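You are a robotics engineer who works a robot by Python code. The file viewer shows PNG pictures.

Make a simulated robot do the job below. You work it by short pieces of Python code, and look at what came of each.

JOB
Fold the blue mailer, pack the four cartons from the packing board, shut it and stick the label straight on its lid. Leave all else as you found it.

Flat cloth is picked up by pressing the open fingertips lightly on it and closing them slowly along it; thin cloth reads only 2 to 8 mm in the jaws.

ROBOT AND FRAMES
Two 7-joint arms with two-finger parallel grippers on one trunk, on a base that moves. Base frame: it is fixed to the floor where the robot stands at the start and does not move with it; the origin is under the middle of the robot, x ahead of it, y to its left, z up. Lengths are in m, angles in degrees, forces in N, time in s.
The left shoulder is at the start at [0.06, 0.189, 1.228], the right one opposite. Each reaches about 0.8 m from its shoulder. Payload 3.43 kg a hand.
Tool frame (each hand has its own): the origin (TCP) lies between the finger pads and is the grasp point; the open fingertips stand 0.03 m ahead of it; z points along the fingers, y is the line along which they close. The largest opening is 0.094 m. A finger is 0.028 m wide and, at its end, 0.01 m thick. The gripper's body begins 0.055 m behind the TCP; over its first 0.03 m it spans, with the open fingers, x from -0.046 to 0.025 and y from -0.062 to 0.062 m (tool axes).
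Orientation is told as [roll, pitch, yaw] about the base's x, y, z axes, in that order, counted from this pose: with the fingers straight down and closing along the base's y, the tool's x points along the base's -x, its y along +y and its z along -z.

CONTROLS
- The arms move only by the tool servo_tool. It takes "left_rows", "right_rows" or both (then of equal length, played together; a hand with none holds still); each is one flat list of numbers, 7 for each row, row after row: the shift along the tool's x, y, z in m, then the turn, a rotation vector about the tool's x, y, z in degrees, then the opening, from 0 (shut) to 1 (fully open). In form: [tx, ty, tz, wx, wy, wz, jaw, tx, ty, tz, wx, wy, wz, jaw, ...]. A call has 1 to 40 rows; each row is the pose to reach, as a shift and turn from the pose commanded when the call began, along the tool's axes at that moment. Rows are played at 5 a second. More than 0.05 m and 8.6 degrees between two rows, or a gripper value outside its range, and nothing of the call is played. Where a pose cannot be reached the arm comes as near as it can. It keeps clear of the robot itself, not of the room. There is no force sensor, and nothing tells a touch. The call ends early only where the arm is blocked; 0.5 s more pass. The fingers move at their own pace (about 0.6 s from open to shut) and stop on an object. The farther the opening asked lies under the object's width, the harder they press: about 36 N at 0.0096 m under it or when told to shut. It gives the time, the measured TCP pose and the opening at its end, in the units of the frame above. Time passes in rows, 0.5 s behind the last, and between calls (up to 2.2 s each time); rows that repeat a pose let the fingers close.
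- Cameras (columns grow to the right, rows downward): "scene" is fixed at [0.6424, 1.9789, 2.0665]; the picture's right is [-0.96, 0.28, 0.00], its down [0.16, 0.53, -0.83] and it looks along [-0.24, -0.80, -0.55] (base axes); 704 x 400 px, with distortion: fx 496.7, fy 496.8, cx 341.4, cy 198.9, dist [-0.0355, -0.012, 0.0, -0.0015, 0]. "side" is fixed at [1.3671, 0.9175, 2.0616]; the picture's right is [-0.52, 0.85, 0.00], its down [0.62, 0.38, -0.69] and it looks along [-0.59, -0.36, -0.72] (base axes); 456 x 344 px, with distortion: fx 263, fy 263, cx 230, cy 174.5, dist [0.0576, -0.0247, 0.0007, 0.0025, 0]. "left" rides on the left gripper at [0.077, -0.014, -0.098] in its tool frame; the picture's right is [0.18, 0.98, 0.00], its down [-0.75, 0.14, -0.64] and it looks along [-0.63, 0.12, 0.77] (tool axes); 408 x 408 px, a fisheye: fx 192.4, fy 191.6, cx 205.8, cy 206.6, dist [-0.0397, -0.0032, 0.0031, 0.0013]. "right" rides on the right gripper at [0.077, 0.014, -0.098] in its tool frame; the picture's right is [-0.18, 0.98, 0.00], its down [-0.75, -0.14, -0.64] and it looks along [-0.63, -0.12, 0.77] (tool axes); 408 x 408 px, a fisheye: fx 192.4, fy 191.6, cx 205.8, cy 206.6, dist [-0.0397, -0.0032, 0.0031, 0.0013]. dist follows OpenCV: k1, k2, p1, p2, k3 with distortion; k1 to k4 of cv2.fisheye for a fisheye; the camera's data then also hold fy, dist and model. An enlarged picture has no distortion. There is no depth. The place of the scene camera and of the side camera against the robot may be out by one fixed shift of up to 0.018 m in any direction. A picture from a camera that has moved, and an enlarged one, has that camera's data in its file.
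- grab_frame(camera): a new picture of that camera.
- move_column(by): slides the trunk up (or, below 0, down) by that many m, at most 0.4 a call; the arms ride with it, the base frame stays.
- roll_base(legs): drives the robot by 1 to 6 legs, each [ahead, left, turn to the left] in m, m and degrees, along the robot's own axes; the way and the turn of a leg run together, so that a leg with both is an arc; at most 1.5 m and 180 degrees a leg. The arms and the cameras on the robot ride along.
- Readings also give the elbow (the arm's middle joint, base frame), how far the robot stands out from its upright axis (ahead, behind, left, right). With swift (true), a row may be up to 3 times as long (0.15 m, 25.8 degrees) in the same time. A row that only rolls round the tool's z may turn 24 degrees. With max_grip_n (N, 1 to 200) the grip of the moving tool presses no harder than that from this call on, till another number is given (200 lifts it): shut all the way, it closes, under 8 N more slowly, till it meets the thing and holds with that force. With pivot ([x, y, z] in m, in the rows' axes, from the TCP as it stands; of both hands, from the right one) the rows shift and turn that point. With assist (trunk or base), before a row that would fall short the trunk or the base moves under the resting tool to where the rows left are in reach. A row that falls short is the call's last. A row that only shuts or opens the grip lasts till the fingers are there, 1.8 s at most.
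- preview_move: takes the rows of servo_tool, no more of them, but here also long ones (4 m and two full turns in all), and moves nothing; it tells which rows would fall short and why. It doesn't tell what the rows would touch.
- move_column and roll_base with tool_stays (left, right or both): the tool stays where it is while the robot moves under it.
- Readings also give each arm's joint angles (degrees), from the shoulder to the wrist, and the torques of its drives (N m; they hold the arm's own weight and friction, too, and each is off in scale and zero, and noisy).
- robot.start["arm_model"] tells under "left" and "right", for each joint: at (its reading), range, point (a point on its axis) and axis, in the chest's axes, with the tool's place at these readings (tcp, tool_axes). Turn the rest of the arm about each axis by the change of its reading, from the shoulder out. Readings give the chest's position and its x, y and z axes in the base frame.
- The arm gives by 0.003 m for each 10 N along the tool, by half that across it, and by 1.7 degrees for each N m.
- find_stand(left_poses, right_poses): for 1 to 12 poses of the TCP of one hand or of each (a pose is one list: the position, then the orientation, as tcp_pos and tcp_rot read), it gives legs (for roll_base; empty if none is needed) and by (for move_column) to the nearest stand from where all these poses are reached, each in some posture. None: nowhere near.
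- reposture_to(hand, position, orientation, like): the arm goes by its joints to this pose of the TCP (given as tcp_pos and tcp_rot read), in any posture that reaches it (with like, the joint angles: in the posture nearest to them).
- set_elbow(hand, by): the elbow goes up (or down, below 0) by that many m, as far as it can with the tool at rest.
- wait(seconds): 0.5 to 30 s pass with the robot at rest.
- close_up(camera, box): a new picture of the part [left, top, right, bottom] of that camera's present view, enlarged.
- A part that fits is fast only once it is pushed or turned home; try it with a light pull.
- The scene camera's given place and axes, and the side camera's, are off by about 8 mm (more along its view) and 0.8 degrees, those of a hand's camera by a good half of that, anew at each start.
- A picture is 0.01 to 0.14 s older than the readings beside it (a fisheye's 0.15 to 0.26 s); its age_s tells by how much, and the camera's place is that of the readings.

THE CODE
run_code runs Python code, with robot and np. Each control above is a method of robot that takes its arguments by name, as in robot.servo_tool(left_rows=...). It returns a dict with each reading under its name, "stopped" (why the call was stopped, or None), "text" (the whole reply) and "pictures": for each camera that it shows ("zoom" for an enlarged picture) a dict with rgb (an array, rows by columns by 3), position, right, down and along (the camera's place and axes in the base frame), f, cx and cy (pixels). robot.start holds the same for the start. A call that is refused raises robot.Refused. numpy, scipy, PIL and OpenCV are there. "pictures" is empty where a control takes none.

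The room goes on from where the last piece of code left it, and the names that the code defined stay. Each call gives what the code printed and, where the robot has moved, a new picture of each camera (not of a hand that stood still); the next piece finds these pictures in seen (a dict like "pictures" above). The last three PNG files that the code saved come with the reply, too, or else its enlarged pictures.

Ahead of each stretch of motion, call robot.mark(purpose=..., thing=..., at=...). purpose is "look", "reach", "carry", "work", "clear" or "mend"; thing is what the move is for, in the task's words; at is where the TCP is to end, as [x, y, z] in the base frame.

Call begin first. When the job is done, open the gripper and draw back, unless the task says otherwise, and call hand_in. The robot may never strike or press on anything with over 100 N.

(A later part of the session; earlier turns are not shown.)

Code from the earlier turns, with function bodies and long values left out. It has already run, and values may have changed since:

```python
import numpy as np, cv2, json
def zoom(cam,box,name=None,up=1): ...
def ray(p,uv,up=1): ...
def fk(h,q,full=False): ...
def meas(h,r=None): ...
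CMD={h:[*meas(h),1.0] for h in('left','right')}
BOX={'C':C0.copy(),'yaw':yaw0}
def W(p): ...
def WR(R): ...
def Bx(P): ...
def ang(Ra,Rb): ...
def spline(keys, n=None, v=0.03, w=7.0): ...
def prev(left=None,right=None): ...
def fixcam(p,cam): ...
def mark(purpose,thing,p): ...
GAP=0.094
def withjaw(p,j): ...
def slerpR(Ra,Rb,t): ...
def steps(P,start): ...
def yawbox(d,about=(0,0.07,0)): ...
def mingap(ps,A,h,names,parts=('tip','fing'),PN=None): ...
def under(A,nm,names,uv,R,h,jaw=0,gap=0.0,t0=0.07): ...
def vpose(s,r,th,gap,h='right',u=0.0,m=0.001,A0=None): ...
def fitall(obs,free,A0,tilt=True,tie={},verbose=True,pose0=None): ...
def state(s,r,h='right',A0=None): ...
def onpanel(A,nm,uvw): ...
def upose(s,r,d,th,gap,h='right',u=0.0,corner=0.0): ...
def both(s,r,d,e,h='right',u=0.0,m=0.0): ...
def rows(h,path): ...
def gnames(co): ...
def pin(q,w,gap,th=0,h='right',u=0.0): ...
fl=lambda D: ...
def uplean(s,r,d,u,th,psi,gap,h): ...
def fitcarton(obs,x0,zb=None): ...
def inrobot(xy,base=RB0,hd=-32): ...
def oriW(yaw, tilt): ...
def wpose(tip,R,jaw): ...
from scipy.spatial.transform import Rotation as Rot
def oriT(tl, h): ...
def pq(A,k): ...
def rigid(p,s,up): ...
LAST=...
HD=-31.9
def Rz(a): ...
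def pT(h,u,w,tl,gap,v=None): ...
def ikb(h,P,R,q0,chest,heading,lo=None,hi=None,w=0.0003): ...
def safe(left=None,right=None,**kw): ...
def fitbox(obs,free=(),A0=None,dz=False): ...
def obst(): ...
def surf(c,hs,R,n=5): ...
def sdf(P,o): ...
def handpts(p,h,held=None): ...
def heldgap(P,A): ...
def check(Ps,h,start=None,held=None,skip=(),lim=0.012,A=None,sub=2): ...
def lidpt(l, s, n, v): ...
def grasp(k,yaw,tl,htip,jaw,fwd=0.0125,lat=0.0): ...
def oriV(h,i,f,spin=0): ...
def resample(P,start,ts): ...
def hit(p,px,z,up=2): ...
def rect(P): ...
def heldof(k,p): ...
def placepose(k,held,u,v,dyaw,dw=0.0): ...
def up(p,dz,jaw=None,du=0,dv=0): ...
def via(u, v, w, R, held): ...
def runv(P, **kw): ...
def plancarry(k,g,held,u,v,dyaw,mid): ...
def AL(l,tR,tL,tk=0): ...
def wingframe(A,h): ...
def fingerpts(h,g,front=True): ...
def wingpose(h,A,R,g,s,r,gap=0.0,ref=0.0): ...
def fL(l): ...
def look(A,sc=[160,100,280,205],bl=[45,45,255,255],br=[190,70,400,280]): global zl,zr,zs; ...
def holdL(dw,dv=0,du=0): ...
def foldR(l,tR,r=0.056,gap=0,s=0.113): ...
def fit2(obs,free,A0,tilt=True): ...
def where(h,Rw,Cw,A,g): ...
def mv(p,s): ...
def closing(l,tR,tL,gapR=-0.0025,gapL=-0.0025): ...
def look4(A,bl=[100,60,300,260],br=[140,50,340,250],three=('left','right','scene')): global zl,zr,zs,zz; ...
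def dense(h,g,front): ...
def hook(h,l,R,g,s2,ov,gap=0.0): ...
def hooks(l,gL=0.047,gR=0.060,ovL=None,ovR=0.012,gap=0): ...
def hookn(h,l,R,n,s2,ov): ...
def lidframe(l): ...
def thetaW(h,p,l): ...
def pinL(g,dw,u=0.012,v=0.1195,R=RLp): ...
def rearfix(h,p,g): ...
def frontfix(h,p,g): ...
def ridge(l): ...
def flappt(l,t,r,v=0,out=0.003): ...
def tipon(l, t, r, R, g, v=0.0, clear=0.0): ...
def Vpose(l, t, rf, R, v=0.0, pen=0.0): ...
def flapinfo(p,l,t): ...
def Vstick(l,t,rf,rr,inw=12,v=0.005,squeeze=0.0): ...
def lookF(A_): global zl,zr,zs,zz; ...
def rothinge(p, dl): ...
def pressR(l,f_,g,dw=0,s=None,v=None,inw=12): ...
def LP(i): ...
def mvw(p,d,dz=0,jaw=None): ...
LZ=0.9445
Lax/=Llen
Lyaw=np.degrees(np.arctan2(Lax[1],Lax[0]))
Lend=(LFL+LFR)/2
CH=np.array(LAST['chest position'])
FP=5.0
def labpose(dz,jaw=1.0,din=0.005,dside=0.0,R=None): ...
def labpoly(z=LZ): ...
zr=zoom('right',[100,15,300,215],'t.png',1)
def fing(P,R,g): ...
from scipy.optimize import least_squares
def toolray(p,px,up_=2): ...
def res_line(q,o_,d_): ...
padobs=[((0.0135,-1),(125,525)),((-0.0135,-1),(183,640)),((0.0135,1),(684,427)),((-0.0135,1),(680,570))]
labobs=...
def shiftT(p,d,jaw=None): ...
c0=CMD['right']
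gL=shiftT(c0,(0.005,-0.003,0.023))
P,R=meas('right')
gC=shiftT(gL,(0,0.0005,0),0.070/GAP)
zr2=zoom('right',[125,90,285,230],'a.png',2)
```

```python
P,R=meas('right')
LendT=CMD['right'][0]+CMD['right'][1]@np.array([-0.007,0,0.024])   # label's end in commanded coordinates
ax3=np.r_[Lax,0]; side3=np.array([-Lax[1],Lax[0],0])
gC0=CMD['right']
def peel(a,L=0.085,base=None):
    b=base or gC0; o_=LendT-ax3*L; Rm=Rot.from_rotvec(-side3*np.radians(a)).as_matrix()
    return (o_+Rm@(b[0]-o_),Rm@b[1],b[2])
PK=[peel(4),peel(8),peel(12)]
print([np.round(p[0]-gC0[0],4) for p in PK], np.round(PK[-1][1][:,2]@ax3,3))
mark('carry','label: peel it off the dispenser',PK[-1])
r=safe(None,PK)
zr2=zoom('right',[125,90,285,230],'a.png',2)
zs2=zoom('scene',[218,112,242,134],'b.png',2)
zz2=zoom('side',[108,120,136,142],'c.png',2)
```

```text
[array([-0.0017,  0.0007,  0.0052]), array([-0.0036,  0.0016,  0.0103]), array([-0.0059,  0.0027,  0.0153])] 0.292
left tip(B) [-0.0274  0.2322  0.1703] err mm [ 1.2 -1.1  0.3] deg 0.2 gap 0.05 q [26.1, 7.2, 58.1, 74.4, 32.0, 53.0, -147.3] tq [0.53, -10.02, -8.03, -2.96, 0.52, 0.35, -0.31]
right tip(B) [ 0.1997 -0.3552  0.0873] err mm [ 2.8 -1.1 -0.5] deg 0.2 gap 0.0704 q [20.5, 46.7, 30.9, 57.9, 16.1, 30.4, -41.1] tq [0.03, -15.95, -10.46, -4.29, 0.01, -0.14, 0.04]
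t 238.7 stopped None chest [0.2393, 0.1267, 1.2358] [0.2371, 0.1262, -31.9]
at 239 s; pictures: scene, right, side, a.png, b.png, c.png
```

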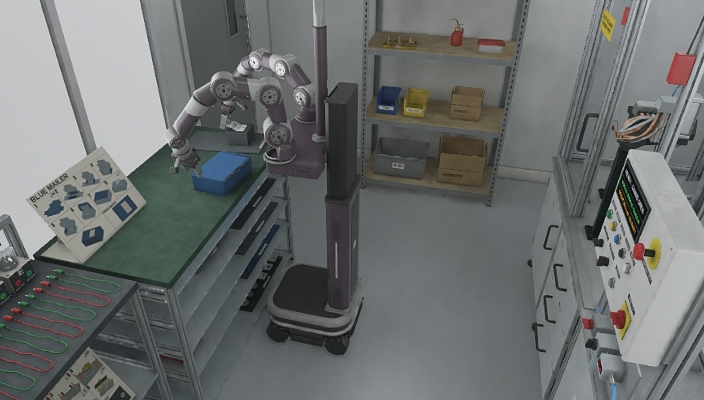

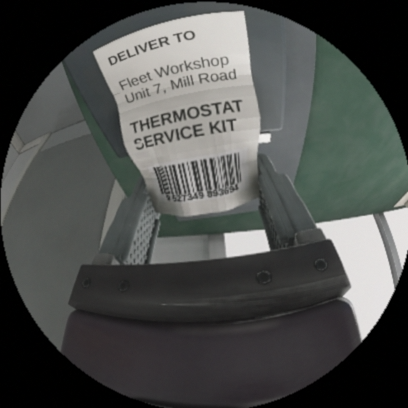

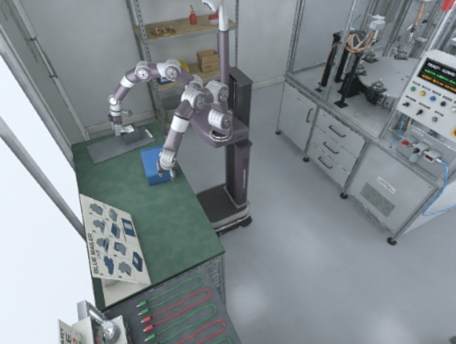

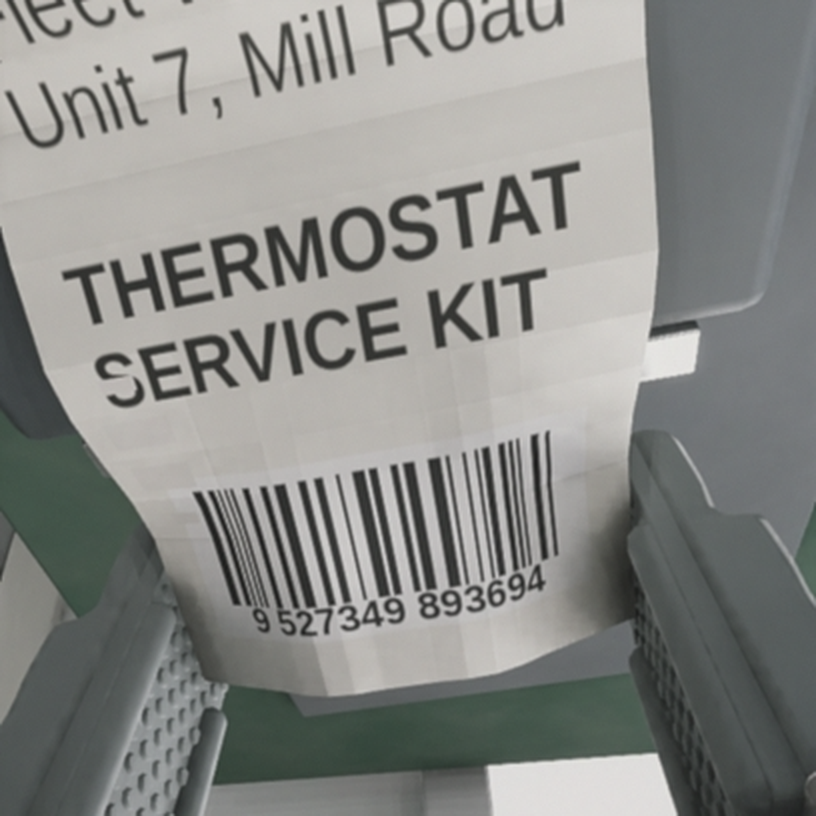

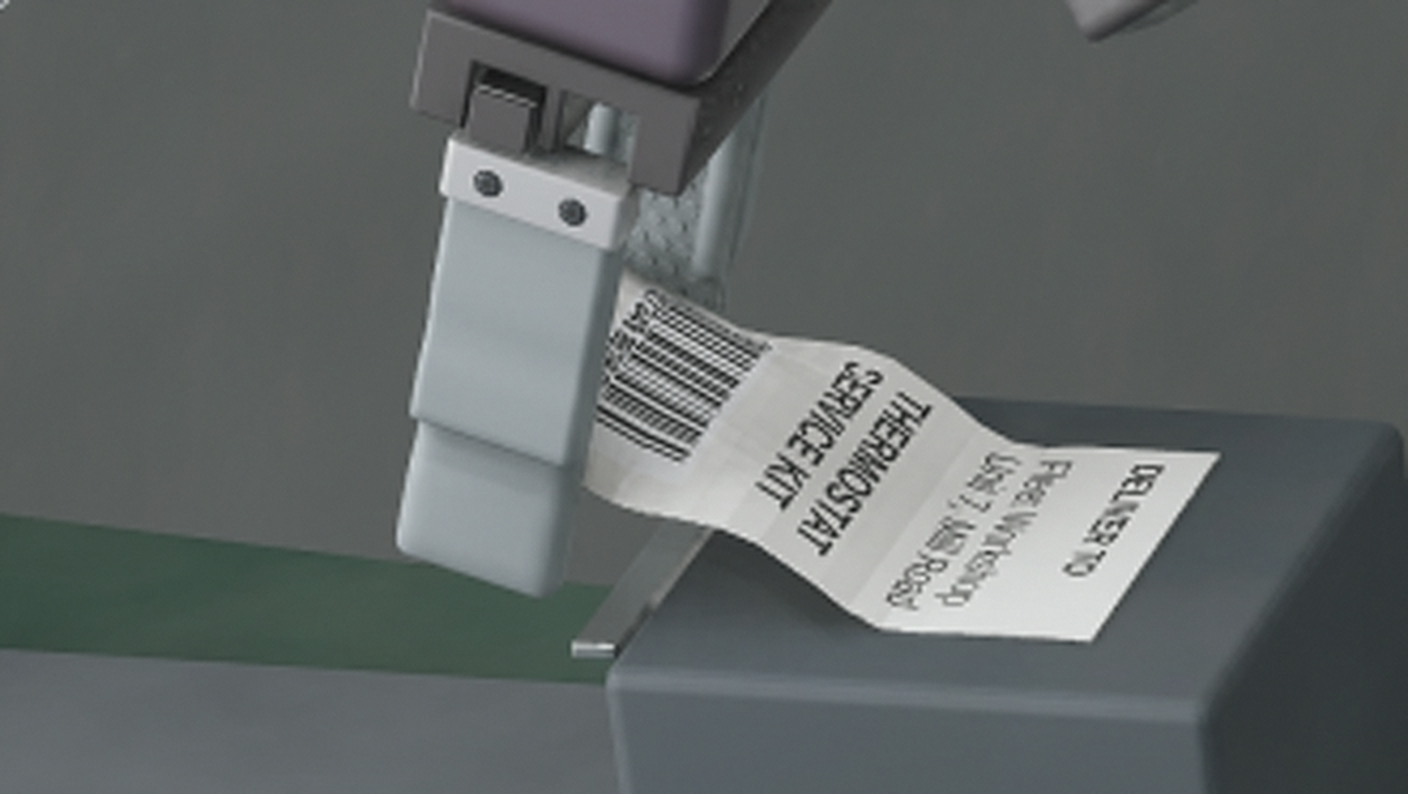

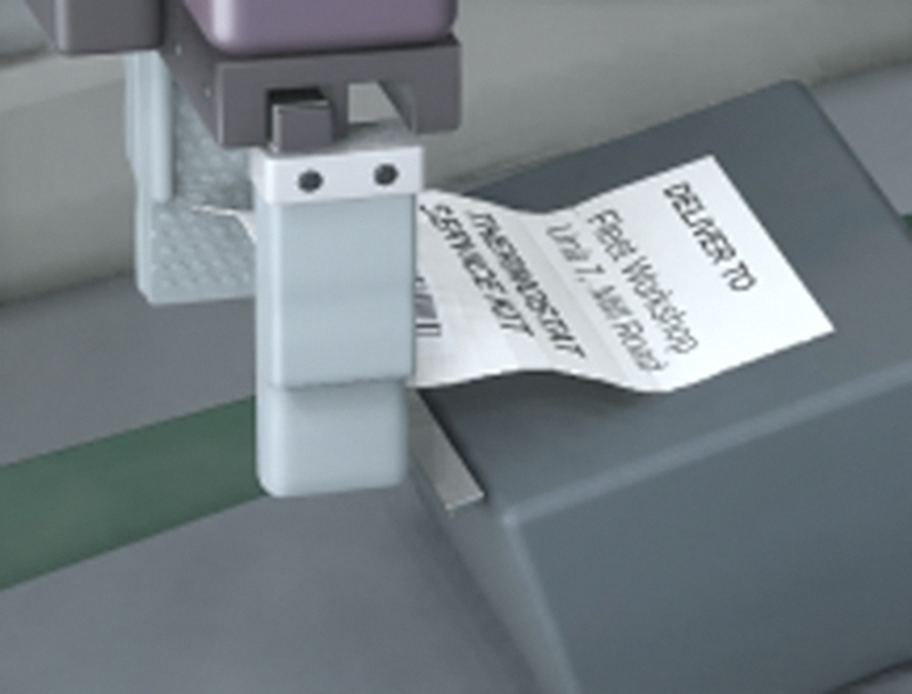

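```python
p1=CMD['right']
def lift(dz,da,b=None,dx=0.0):
    b=b or p1; o_=b[0]+b[1]@np.array([0,0,0.015]); Rm=Rot.from_rotvec(-side3*np.radians(da)).as_matrix()
    return (o_+Rm@(b[0]-o_)+np.array([0,0,dz])+ax3*dx,Rm@b[1],b[2])
PK=[lift(0.006,2),lift(0.012,4,dx=-0.001),lift(0.018,6,dx=-0.002)]
mark('carry','label: peel it off the dispenser',PK[-1])
r=safe(None,PK)
zr2=zoom('right',[125,90,285,230],'a.png',2)
zs2=zoom('scene',[218,110,242,132],'b.png',2)
zz2=zoom('side',[108,118,136,140],'c.png',2)
```

```text
left tip(B) [-0.0277  0.2323  0.1704] err mm [ 0.9 -1.   0.4] deg 0.2 gap 0.05 q [26.1, 7.2, 58.1, 74.4, 32.0, 53.0, -147.3] tq [0.52, -9.64, -8.08, -3.25, 0.54, 0.36, -0.28]
right tip(B) [ 0.1978 -0.3543  0.1068] err mm [1.3 0.  0.4] deg 0.3 gap 0.0704 q [21.9, 38.6, 37.4, 61.8, 28.3, 24.1, -53.6] tq [0.16, -15.46, -10.09, -4.44, 0.15, -0.25, 0.0]
t 239.7 stopped None chest [0.239, 0.127, 1.2358] [0.2371, 0.1262, -31.9]
at 240 s; pictures: scene, right, side, a.png, b.png, c.png
```

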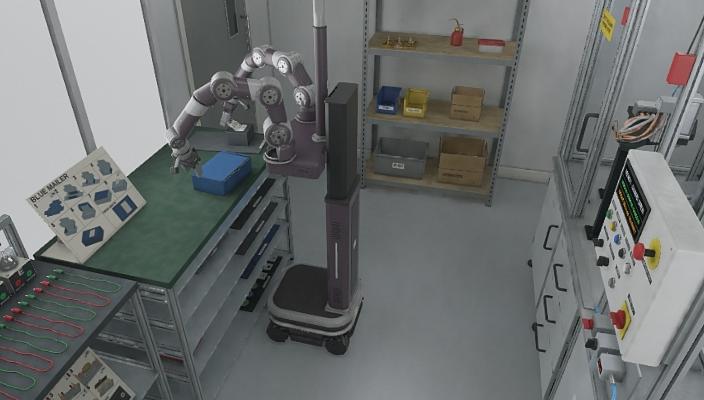

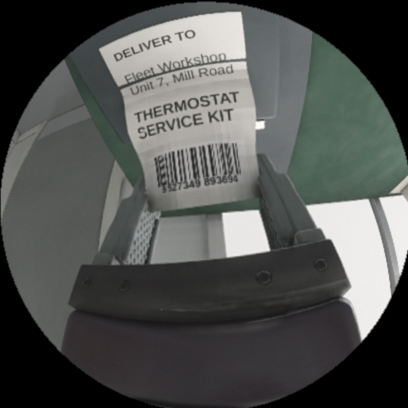

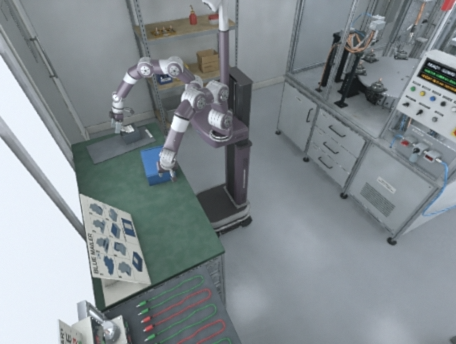

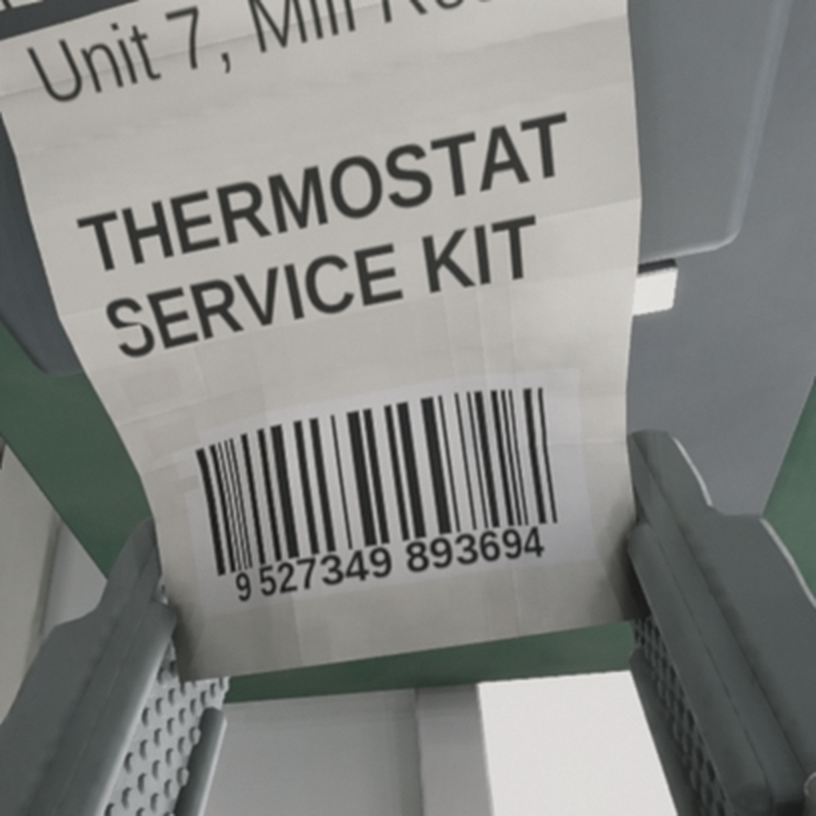

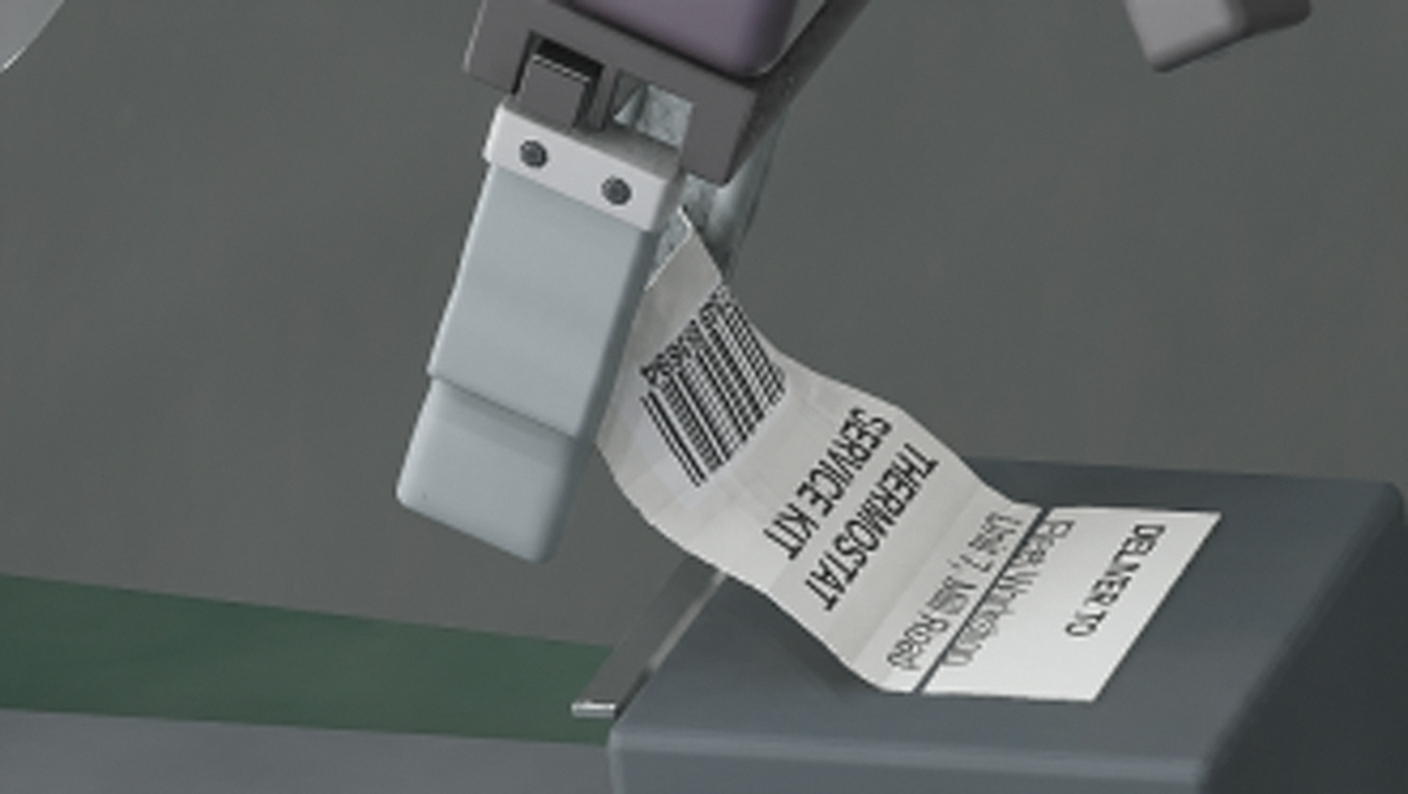

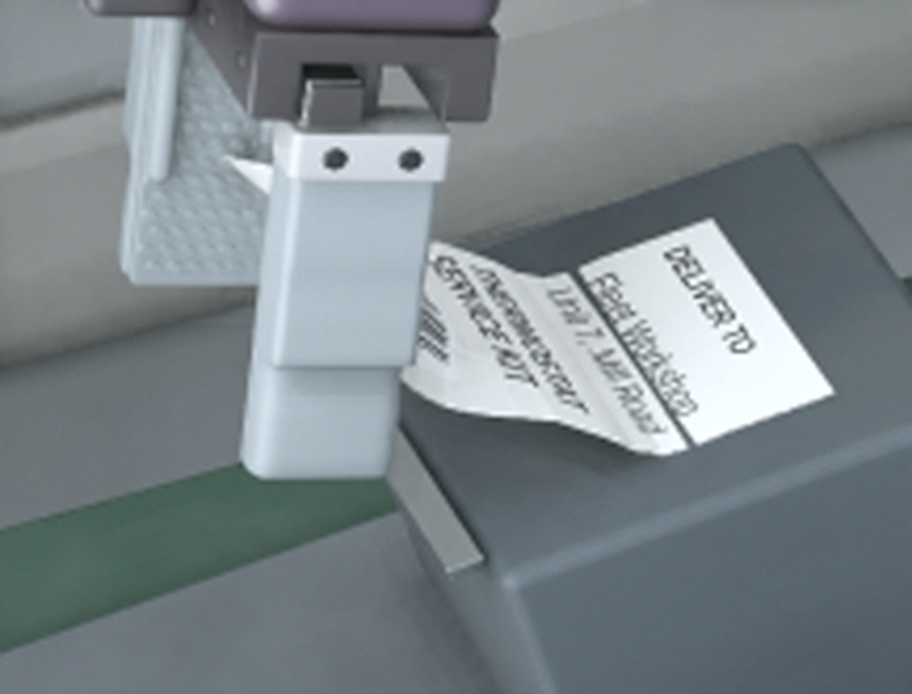

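```python
a=zoom('right',[110,40,190,120],'a.png',2)
b=zoom('right',[185,30,265,110],'b.png',2)
c=zoom('scene',[232,122,246,132],'c.png',2)
```

```text
at 240 s; pictures: a.png, b.png, c.png
```

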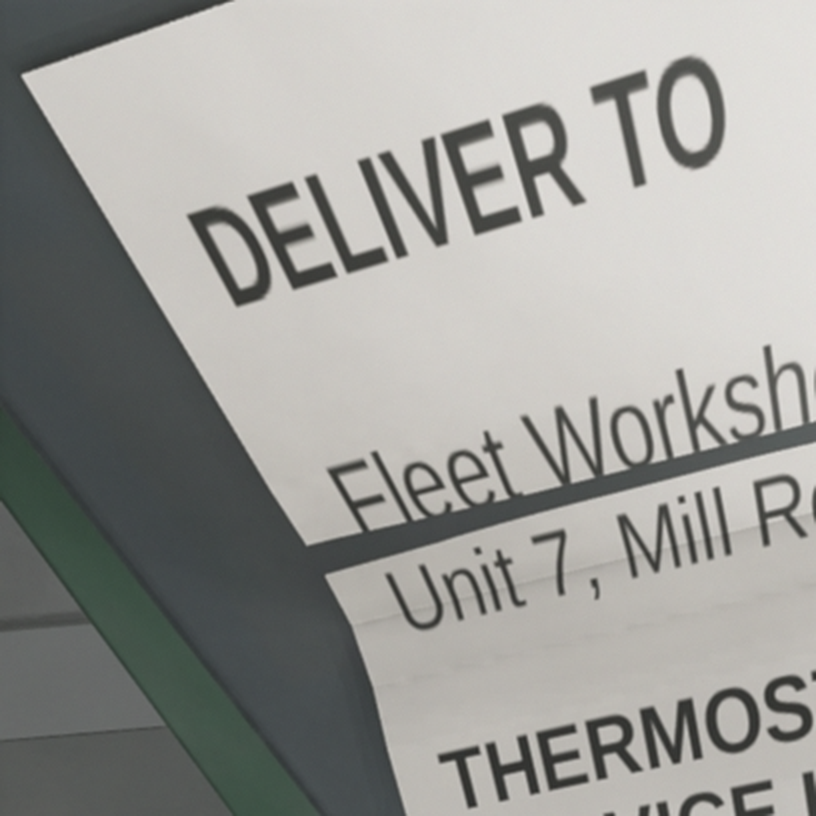

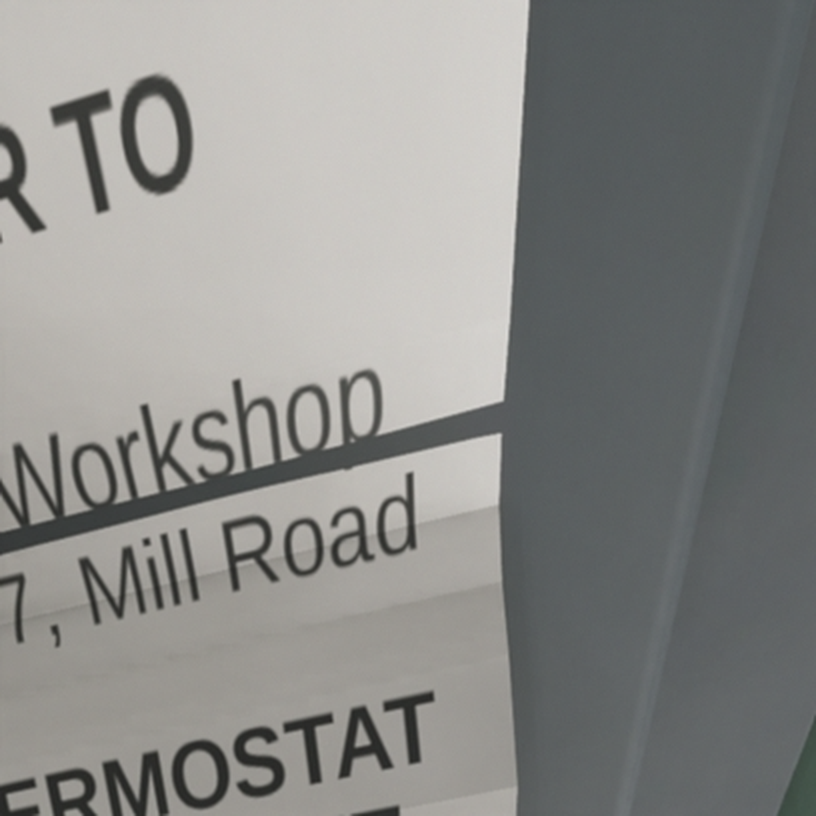

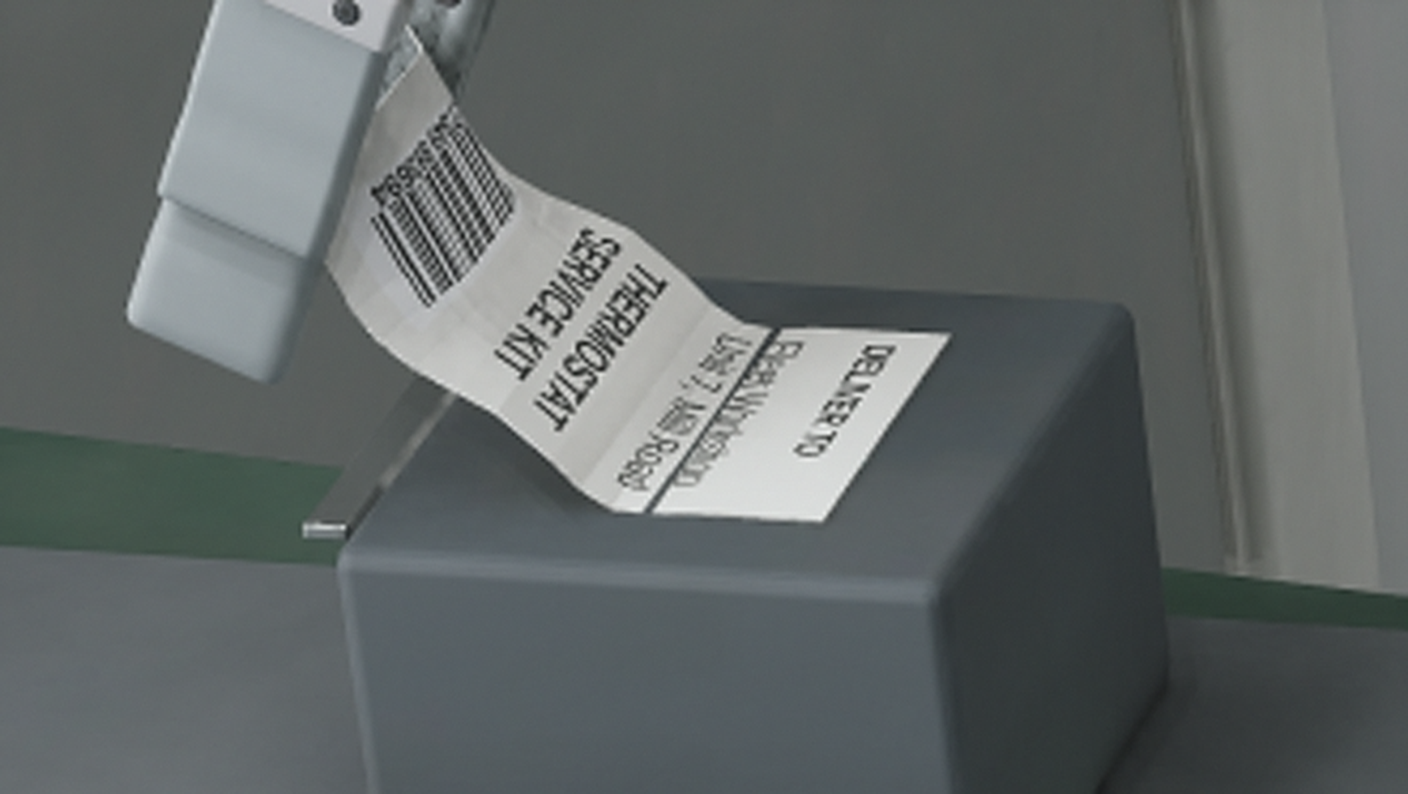

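```python
def oriS(dirdeg,tilt,cam,roll=0):
    # hand pointing along heading dirdeg, tilted down by tilt; closing axis upright; cam=+1: camera to the left of the pointing direction
    z=np.array([np.cos(np.radians(dirdeg))*np.cos(np.radians(tilt)),np.sin(np.radians(dirdeg))*np.cos(np.radians(tilt)),-np.sin(np.radians(tilt))])
    x=cam*np.array([-np.sin(np.radians(dirdeg)),np.cos(np.radians(dirdeg)),0]); y=np.cross(z,x)
    return np.c_[x,y,z]@Rz(roll)
rng=np.random.default_rng(0)
def iks(h,P,R,chest,hd,n=14):
    rg=np.array(robot.start['arm_model'][h]['range'],float); out=[]
    for k in range(n):
        q,e1,e2=ikb(h,P,R,rng.uniform(rg[:,0]*0.8,rg[:,1]*0.8),chest,hd)
        if e1<1 and e2<0.7:
            m=np.minimum(q-rg[:,0],rg[:,1]-q).min(); out.append((m,q))
    out.sort(key=lambda t:-t[0]); return out
print(robot.start['arm_model']['right']['range'])
fwdv=np.array([np.cos(np.radians(HD)),np.sin(np.radians(HD)),0]); leftv=np.array([-fwdv[1],fwdv[0],0])
import time; T=time.time()
for tilt in (15,25):
  for cam in (1,-1):
    for dl,dz in ((0,0),(0,-0.12)):
        ch=CH+leftv*dl+[0,0,dz]
        R1=oriS(Lyaw-90,tilt,cam); P1=np.r_[Lend-Lax*0.006,LZ]-R1@np.array([0,0,0.03])
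        R2=oriS(BOX['yaw']-90,25,cam); P2=W((0.051,-0.02,0.09))-R2@np.array([0,0,0.03])
        a=iks('right',P1,R1,ch,HD,8); b=iks('right',P2,R2,ch,HD,8)
        print('R-b',tilt,cam,dl,dz,a[:1],b[:1])
print(time.time()-T)
```

```text
[[-129.0, 129.0], [-18.0, 155.0], [-26.0, 95.0], [2.0, 147.0], [-164.0, 164.0], [-115.0, 55.0], [-172.0, 172.0]]
R-b 15 1 0 0 [] []
R-b 15 1 0 -0.12 [(np.float64(36.0), array([ -7.,  55.,  37.,  43., 101., -79.,  43.]))] []
R-b 15 -1 0 0 [(np.float64(20.0), array([  -7.,   80.,   33.,   22.,  101.,  -79., -136.]))] []
R-b 15 -1 0 -0.12 [(np.float64(36.0), array([  -7.,   59.,   25.,   54.,  100.,  -79., -134.]))] []
R-b 25 1 0 0 [(np.float64(43.0), array([ -6.,  74.,  21.,  45., 105., -70.,  47.]))] []
R-b 25 1 0 -0.12 [(np.float64(40.0), array([ -6.,  48.,  41.,  42., 109., -73.,  37.]))] []
R-b 25 -1 0 0 [(np.float64(39.0), array([  -6.,   77.,   13.,   53.,  105.,  -69., -131.]))] []
R-b 25 -1 0 -0.12 [(np.float64(35.0), array([  -6.,   56.,   19.,   62.,  107.,  -71., -137.]))] []
11.655591487884521
at 240 s; pictures: none, as the robot has not moved
```

```python
mark('mend','label: let go of the edge grip, it is too weak to peel',CMD['right'])
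p2=CMD['right']
r=safe(None,[withjaw(p2,1.0),(p2[0]+np.array([0,0,0.004]),p2[1],1.0)],max_grip_n=200)
zr2=zoom('right',[110,40,270,200],'a.png',2)
zs2=zoom('scene',[218,110,242,132],'b.png',2)
zz2=zoom('side',[108,118,136,140],'c.png',2)
```

```text
left tip(B) [-0.0276  0.2322  0.1704] err mm [ 0.9 -1.   0.4] deg 0.2 gap 0.05 q [26.1, 7.2, 58.1, 74.5, 32.0, 52.9, -147.3] tq [0.65, -9.65, -8.1, -3.36, 0.55, 0.4, -0.25]
right tip(B) [ 0.1975 -0.3554  0.1105] err mm [ 1.  -1.1  0.1] deg 0.3 gap 0.094 q [22.0, 38.3, 37.1, 62.0, 27.8, 24.5, -53.2] tq [0.06, -15.24, -10.45, -4.31, 0.04, -0.19, 0.05]
t 240.7 stopped None chest [0.2391, 0.1269, 1.2358] [0.2371, 0.1262, -31.9]
at 241 s; pictures: scene, right, side, a.png, b.png, c.png
```

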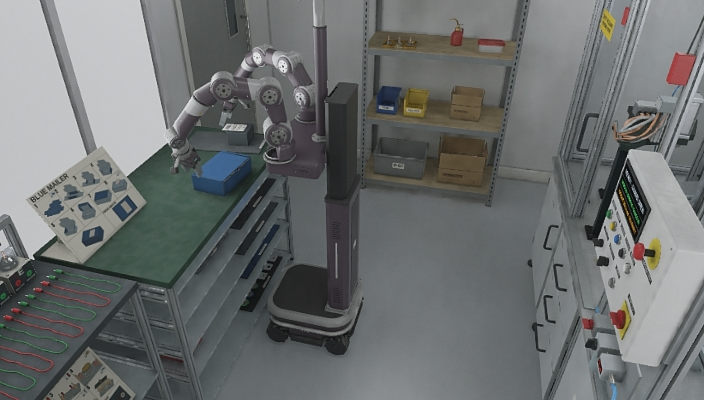

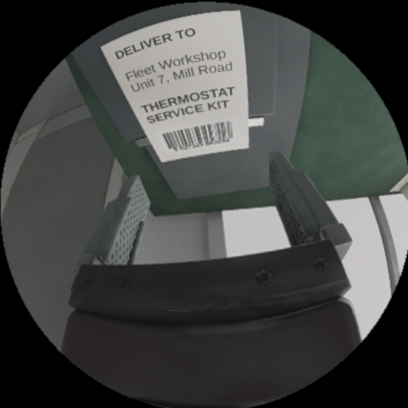

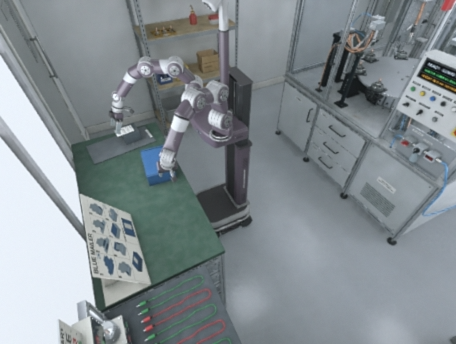

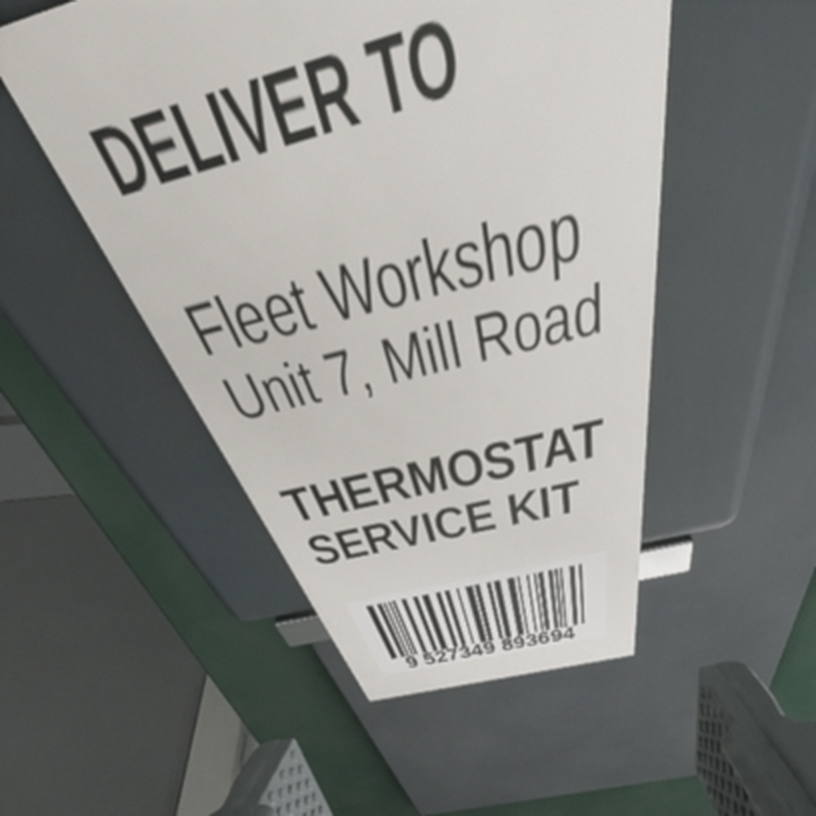

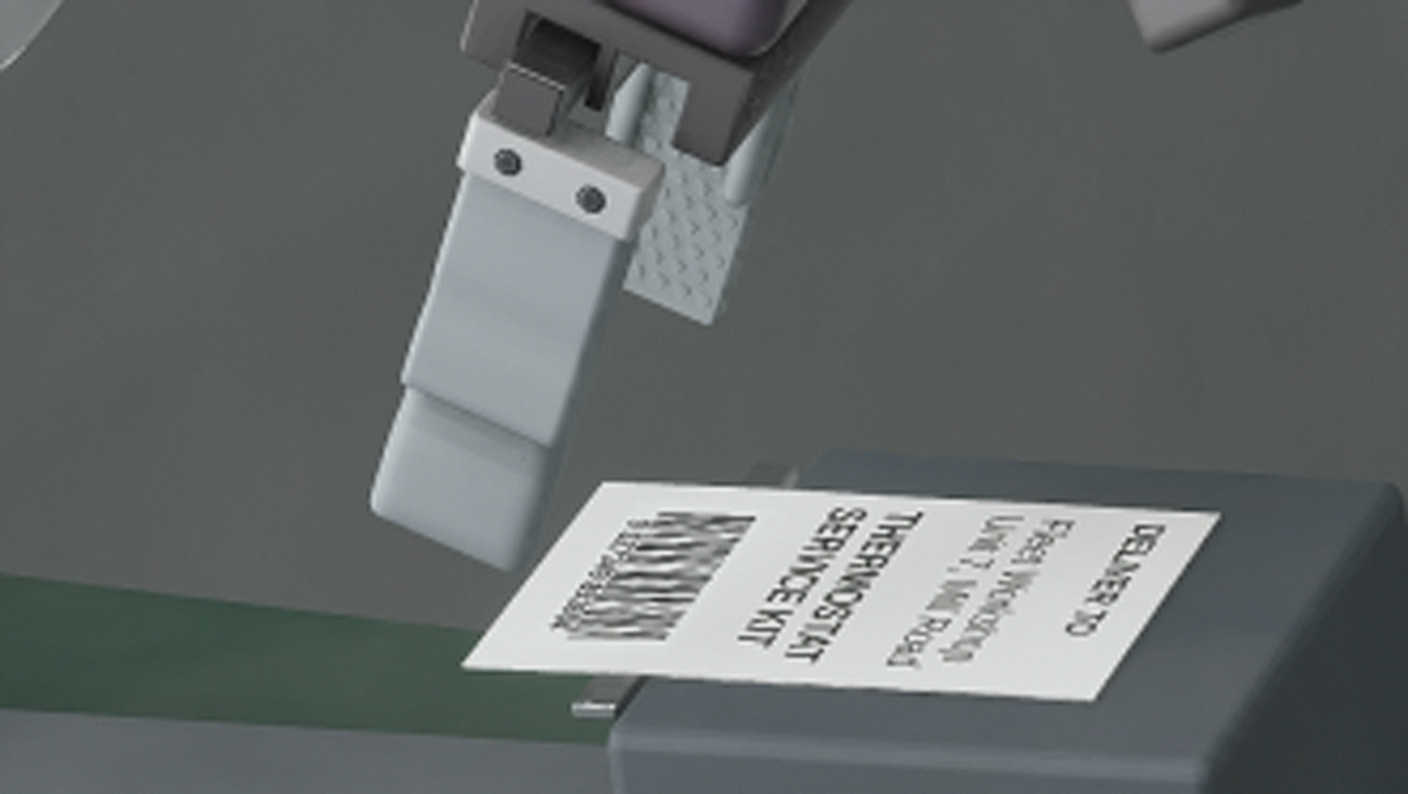

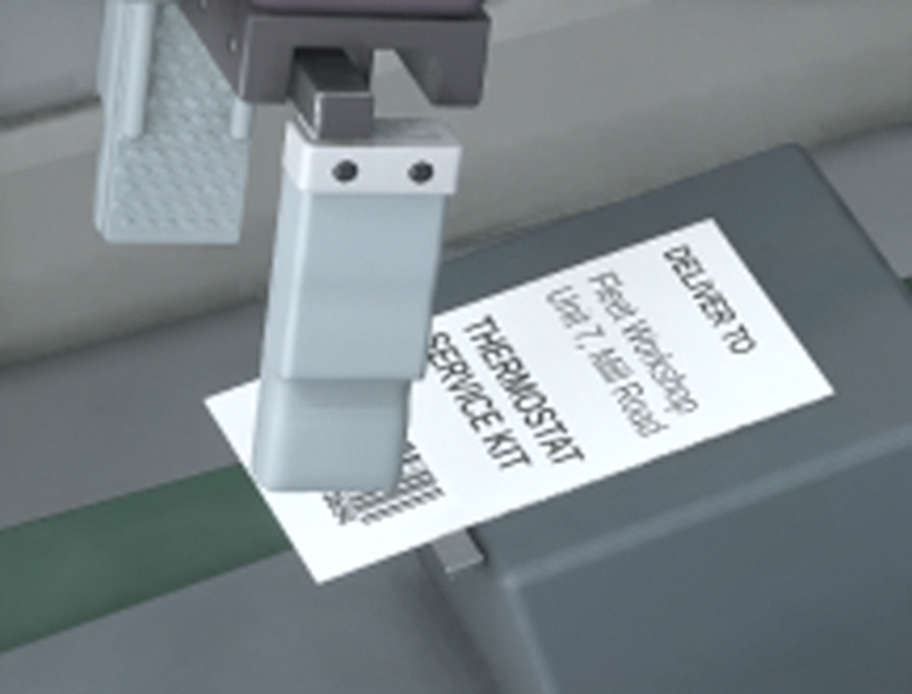

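```python
Pm=gC0[0]+WR(np.eye(3))@np.array([0.0032,-0.0014,-0.0005])
LE=Pm+gC0[1]@np.array([-0.0065,0,0.0235]); print('label end, arm frame',np.round(LE,4),'camera frame',Lend,LZ)
LE[2]=0.9425
TILT=18
def sidepose(a,s,z,tilt=TILT,roll=0,gap=0.036,yaw=0):
    # tip centre: a along the label from its end (+ beyond), s to the left of its axis, z above it
    R_=oriS(Lyaw-90+yaw,tilt,-1,roll); return (LE+ax3*a+side3*s+np.array([0,0,z])-R_@np.array([0,0,0.03]),R_,gap/GAP)
print(np.round(sidepose(0,0,0,roll=25)[1][:,0],2))
pre=sidepose(-0.006,0.056,0.002); gr_=sidepose(-0.006,0.016,0.0)
p0=CMD['right']
def blend(a,b,s,dp=(0,0,0),jaw=None): return (a[0]*(1-s)+b[0]*s+np.array(dp,float),slerpR(a[1],b[1],s),a[2]*(1-s)+b[2]*s if jaw is None else jaw)
def tipworld(p): return p[0]+p[1]@np.array([0,0,0.03])
def attip(T,R_,jaw): return (np.array(T)-R_@np.array([0,0,0.03]),R_,jaw)
m1=attip(LE+ax3*0.002+side3*0.035+[0,0,0.045],slerpR(p0[1],pre[1],0.4),0.07/GAP)
m2=attip(LE-ax3*0.002+side3*0.066+[0,0,0.022],slerpR(p0[1],pre[1],0.8),0.042/GAP)
PA=spline([p0,m1,m2,pre],v=0.035,w=7.5)
print(len(PA),check(PA,'right',skip=('red','yellow','black','green'),lim=0.02))
print(prev(None,PA+[gr_]))
q=LAST['right_joint angles']; CH=np.array(LAST['chest position'])
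for p in PA[1::2]+[gr_]:
    q,e1,e2=ikb('right',p[0],p[1],q,CH,HD); print(q,e1,e2)
```

```text
label end, arm frame [ 0.5607 -0.487   0.9417] camera frame [ 0.5619 -0.4825] 0.9445
[-0.77  0.49 -0.4 ]
11 {'disp/tip': (0.0163, 10), 'label/tip': (0.0163, 10)}
right hand would fall short: row 9, 10, 11, 12 (row 9: joint 6 at its end (1 is at the shoulder); short by 0.011 m and 8.0 degrees; another posture of the arm reaches the last pose; with assist the robot looks for a place from which the rows are in reach)
[ 13.  33.  47.  56. -14.  23.  -8.] 0.0 0.0
[  4.  31.  57.  45. -43.  34.  21.] 0.0 0.0
[ -3.  36.  58.  38. -57.  48.  36.] 0.0 0.0
[ -9.  74. -12.  87. -73.  54.  59.] 2.1 2.3
[ -9.  77. -12.  88. -80.  54.  63.] 10.1 14.2
[ -4.  81. -12.  85. -86.  54.  62.] 11.4 18.4
at 241 s; pictures: scene, side
```

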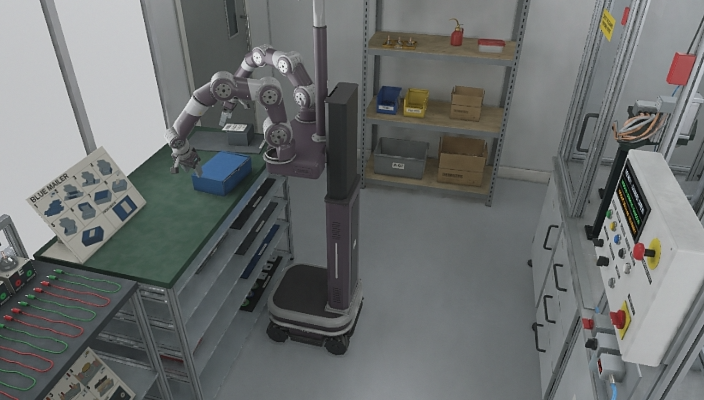

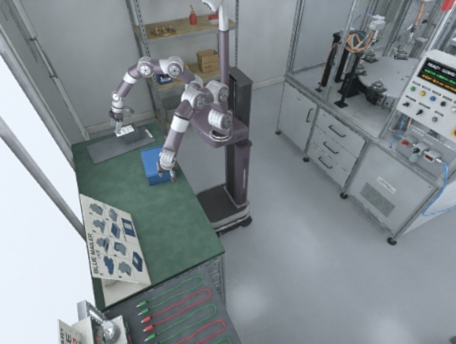

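```python
q0=np.array(LAST['right_joint angles'],float)
sol=iks('right',pre[0],pre[1],CH,HD,12); print(sol[:4])
q1,_,_=ikb('right',pre[0],pre[1],[-7,70,25,35,103,-76,-133],CH,HD); print(q1)
def fkW(h,q):
    p,Rq=fk(h,q)[:2]; return CH+Rz(HD)@p,Rz(HD)@Rq
for s in np.linspace(0,1,11):
    q=q0*(1-s)+q1*s; P_,R_=fkW('right',q); T_=P_+R_@np.array([0,0,0.03])-LE
    print(round(s,1),np.round(q),'tip a,s,z',np.round([T_@ax3,T_@side3,T_[2]],3),'dir',np.round([R_[:,2]@ax3,R_[:,2]@side3,R_[2,2]],2),'x',np.round([R_[:,0]@ax3,R_[:,0]@side3,R_[2,0]],2))
```

```text
[(np.float64(33.0), array([ -13.,   79.,   24.,   35.,  106.,  -80., -132.])), (np.float64(29.0), array([ -13.,   87.,    3.,   53.,  105.,  -79., -128.])), (np.float64(23.0), array([ -13.,   90.,   -3.,   57.,  105.,  -79., -127.])), (np.float64(22.0), array([ -13.,   90.,   -4.,   57.,  105.,  -79., -127.]))]
[ -13.   79.   25.   34.  106.  -80. -133.]
0.0 [ 22.  38.  37.  62.  28.  24. -53.] tip a,s,z [-0.011 -0.     0.034] dir [ 0.4  -0.   -0.92] x [-0.92 -0.   -0.4 ]
0.1 [ 18.  42.  36.  59.  36.  14. -61.] tip a,s,z [ 0.039 -0.001  0.035] dir [ 0.52 -0.1  -0.85] x [-0.85 -0.07 -0.52]
0.2 [ 15.  46.  35.  56.  43.   4. -69.] tip a,s,z [ 0.078 -0.003  0.038] dir [ 0.61 -0.21 -0.77] x [-0.79 -0.14 -0.59]
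0.3 [ 11.  51.  33.  54.  51.  -7. -77.] tip a,s,z [ 0.106 -0.005  0.041] dir [ 0.66 -0.33 -0.68] x [-0.75 -0.2  -0.63]
0.4 [  8.  55.  32.  51.  59. -17. -85.] tip a,s,z [ 0.122 -0.007  0.043] dir [ 0.66 -0.45 -0.6 ] x [-0.74 -0.25 -0.62]
0.5 [  4.  59.  31.  48.  67. -28. -93.] tip a,s,z [ 0.125 -0.008  0.042] dir [ 0.63 -0.57 -0.53] x [-0.76 -0.28 -0.59]
0.6 [   1.   63.   30.   45.   75.  -38. -101.] tip a,s,z [ 0.117 -0.005  0.038] dir [ 0.55 -0.69 -0.47] x [-0.8  -0.29 -0.52]
0.7 [  -3.   67.   29.   42.   83.  -49. -109.] tip a,s,z [0.098 0.002 0.031] dir [ 0.45 -0.79 -0.42] x [-0.86 -0.26 -0.43]
0.8 [  -6.   71.   27.   40.   90.  -59. -117.] tip a,s,z [0.071 0.014 0.022] dir [ 0.32 -0.87 -0.38] x [-0.93 -0.2  -0.31]
0.9 [ -10.   75.   26.   37.   98.  -70. -125.] tip a,s,z [0.035 0.032 0.012] dir [ 0.17 -0.92 -0.35] x [-0.98 -0.11 -0.16]
1.0 [ -13.   79.   25.   34.  106.  -80. -133.] tip a,s,z [-0.006  0.057  0.002] dir [ 0.   -0.95 -0.31] x [-1.   -0.01  0.01]
at 241 s; pictures: none, as the robot has not moved
```

```python
pre2=sidepose(0.004,0.072,0.004)
q1,e1,e2=ikb('right',pre2[0],pre2[1],[-13,75,27,32,106,-80,-133],CH,HD); print(q1,e1,e2)
def jpath(q0,q1,pa,pb,n,ease=True):
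    out=[]; Pa,Ra=fkW('right',q0); Pb,Rb_=fkW('right',q1)
    da=pa[0]-Pa; db=pb[0]-Pb; ra=Rot.from_matrix(pa[1]@Ra.T).as_rotvec(); rb=Rot.from_matrix(pb[1]@Rb_.T).as_rotvec()
    for s in np.arange(1,n+1)/n:
        P_,R_=fkW('right',q0*(1-s)+q1*s)
        out.append((P_+da*(1-s)+db*s,Rot.from_rotvec(ra*(1-s)+rb*s).as_matrix()@R_,pa[2]*(1-s)+pb[2]*s))
    return out
PA=jpath(q0,q1,p0,pre2,13)+[sidepose(-0.004,0.060,0.002)]
print(steps([p0]+PA) if False else '', check(PA,'right',skip=('red','yellow','black','green'),lim=0.025))
print(max(ang(a[1],b[1]) for a,b in zip([p0]+PA[:-1],PA)),max(np.linalg.norm(a[0]-b[0]) for a,b in zip([p0]+PA[:-1],PA)))
PEEL=[sidepose(a_,0.016,z_,roll=r_,gap=0) for a_,z_,r_ in ((-0.008,0.012,6),(-0.013,0.028,13),(-0.026,0.048,20),(-0.038,0.070,26),(-0.046,0.092,28),(-0.05,0.115,24))]
print(prev(None,PA+[sidepose(-0.006,0.036,0.001),gr_]+PEEL))
```

```text
[ -15.   83.   23.   29.  108.  -82. -136.] 0.0 0.0
 {'label/tip': (0.0188, 13), 'disp/tip': (0.0187, 13)}
9.413128309076559 0.039577588017692865
every row is in reach
at 241 s; pictures: scene, side
```

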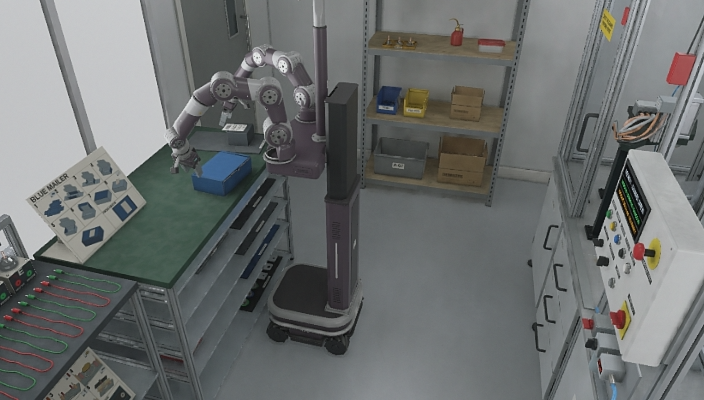

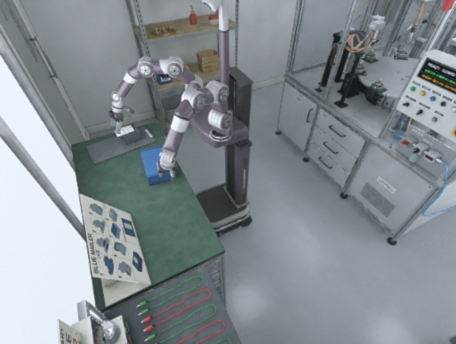

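```python
am=robot.start['arm_model']['right']; print(np.round(am['point'],3),np.round(am['tcp'],3))
qp,_,_=ikb('right',gr_[0],gr_[1],q1,CH,HD); print(qp, [np.round(Bx(CH+Rz(HD)@np.array(z_)),3) for z_ in fk('right',qp)[2]] if len(fk('right',qp))>2 else None)
for tilt,roll in ((0,0),(10,10),(15,20),(25,10)):
    R2=oriS(BOX['yaw']+90,tilt,-1,roll); P2=W((-0.050,-0.040,0.10))-R2@np.array([0,0,0.03])
    print(tilt,roll,iks('right',P2,R2,CH,HD,10)[:3])
```

```text
[[ 0.058 -0.189 -0.1  ]
 [ 0.058 -0.189  0.   ]
 [ 0.1   -0.185  0.154]
 [ 0.238 -0.172  0.239]
 [ 0.283 -0.168  0.158]
 [ 0.305 -0.166 -0.025]
 [ 0.305 -0.166 -0.095]] [ 0.305 -0.166 -0.23 ]
[  -8.   79.   27.   32.  103.  -77. -134.] None
0 0 [(np.float64(26.0), array([ 12.,  63.,  41.,  82., -97., -89., -95.])), (np.float64(26.0), array([  12.,   81.,    6.,  105.,  -96.,  -89., -101.])), (np.float64(26.0), array([ 12.,  66.,  35.,  86., -97., -89., -97.]))]
10 10 [(np.float64(36.0), array([ 11.,  68.,  16., 106., -94., -79., -90.])), (np.float64(27.0), array([ 11.,  41.,  68.,  67., -97., -80., -76.])), (np.float64(12.0), array([ 11.,  34.,  83.,  53., -98., -81., -70.]))]
15 20 [(np.float64(37.0), array([ 10.,  42.,  58.,  79., -95., -75., -69.])), (np.float64(32.0), array([ 10.,  39.,  63.,  75., -96., -75., -67.])), (np.float64(8.0), array([ 10.,  27.,  87.,  53., -98., -76., -57.]))]
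25 10 [(np.float64(45.0), array([  8.,  38.,  50.,  91., -93., -65., -79.])), (np.float64(45.0), array([  8.,  46.,  35., 102., -91., -65., -84.])), (np.float64(41.0), array([  8.,  50.,  30., 106., -90., -65., -85.]))]
at 241 s; pictures: none, as the robot has not moved
```

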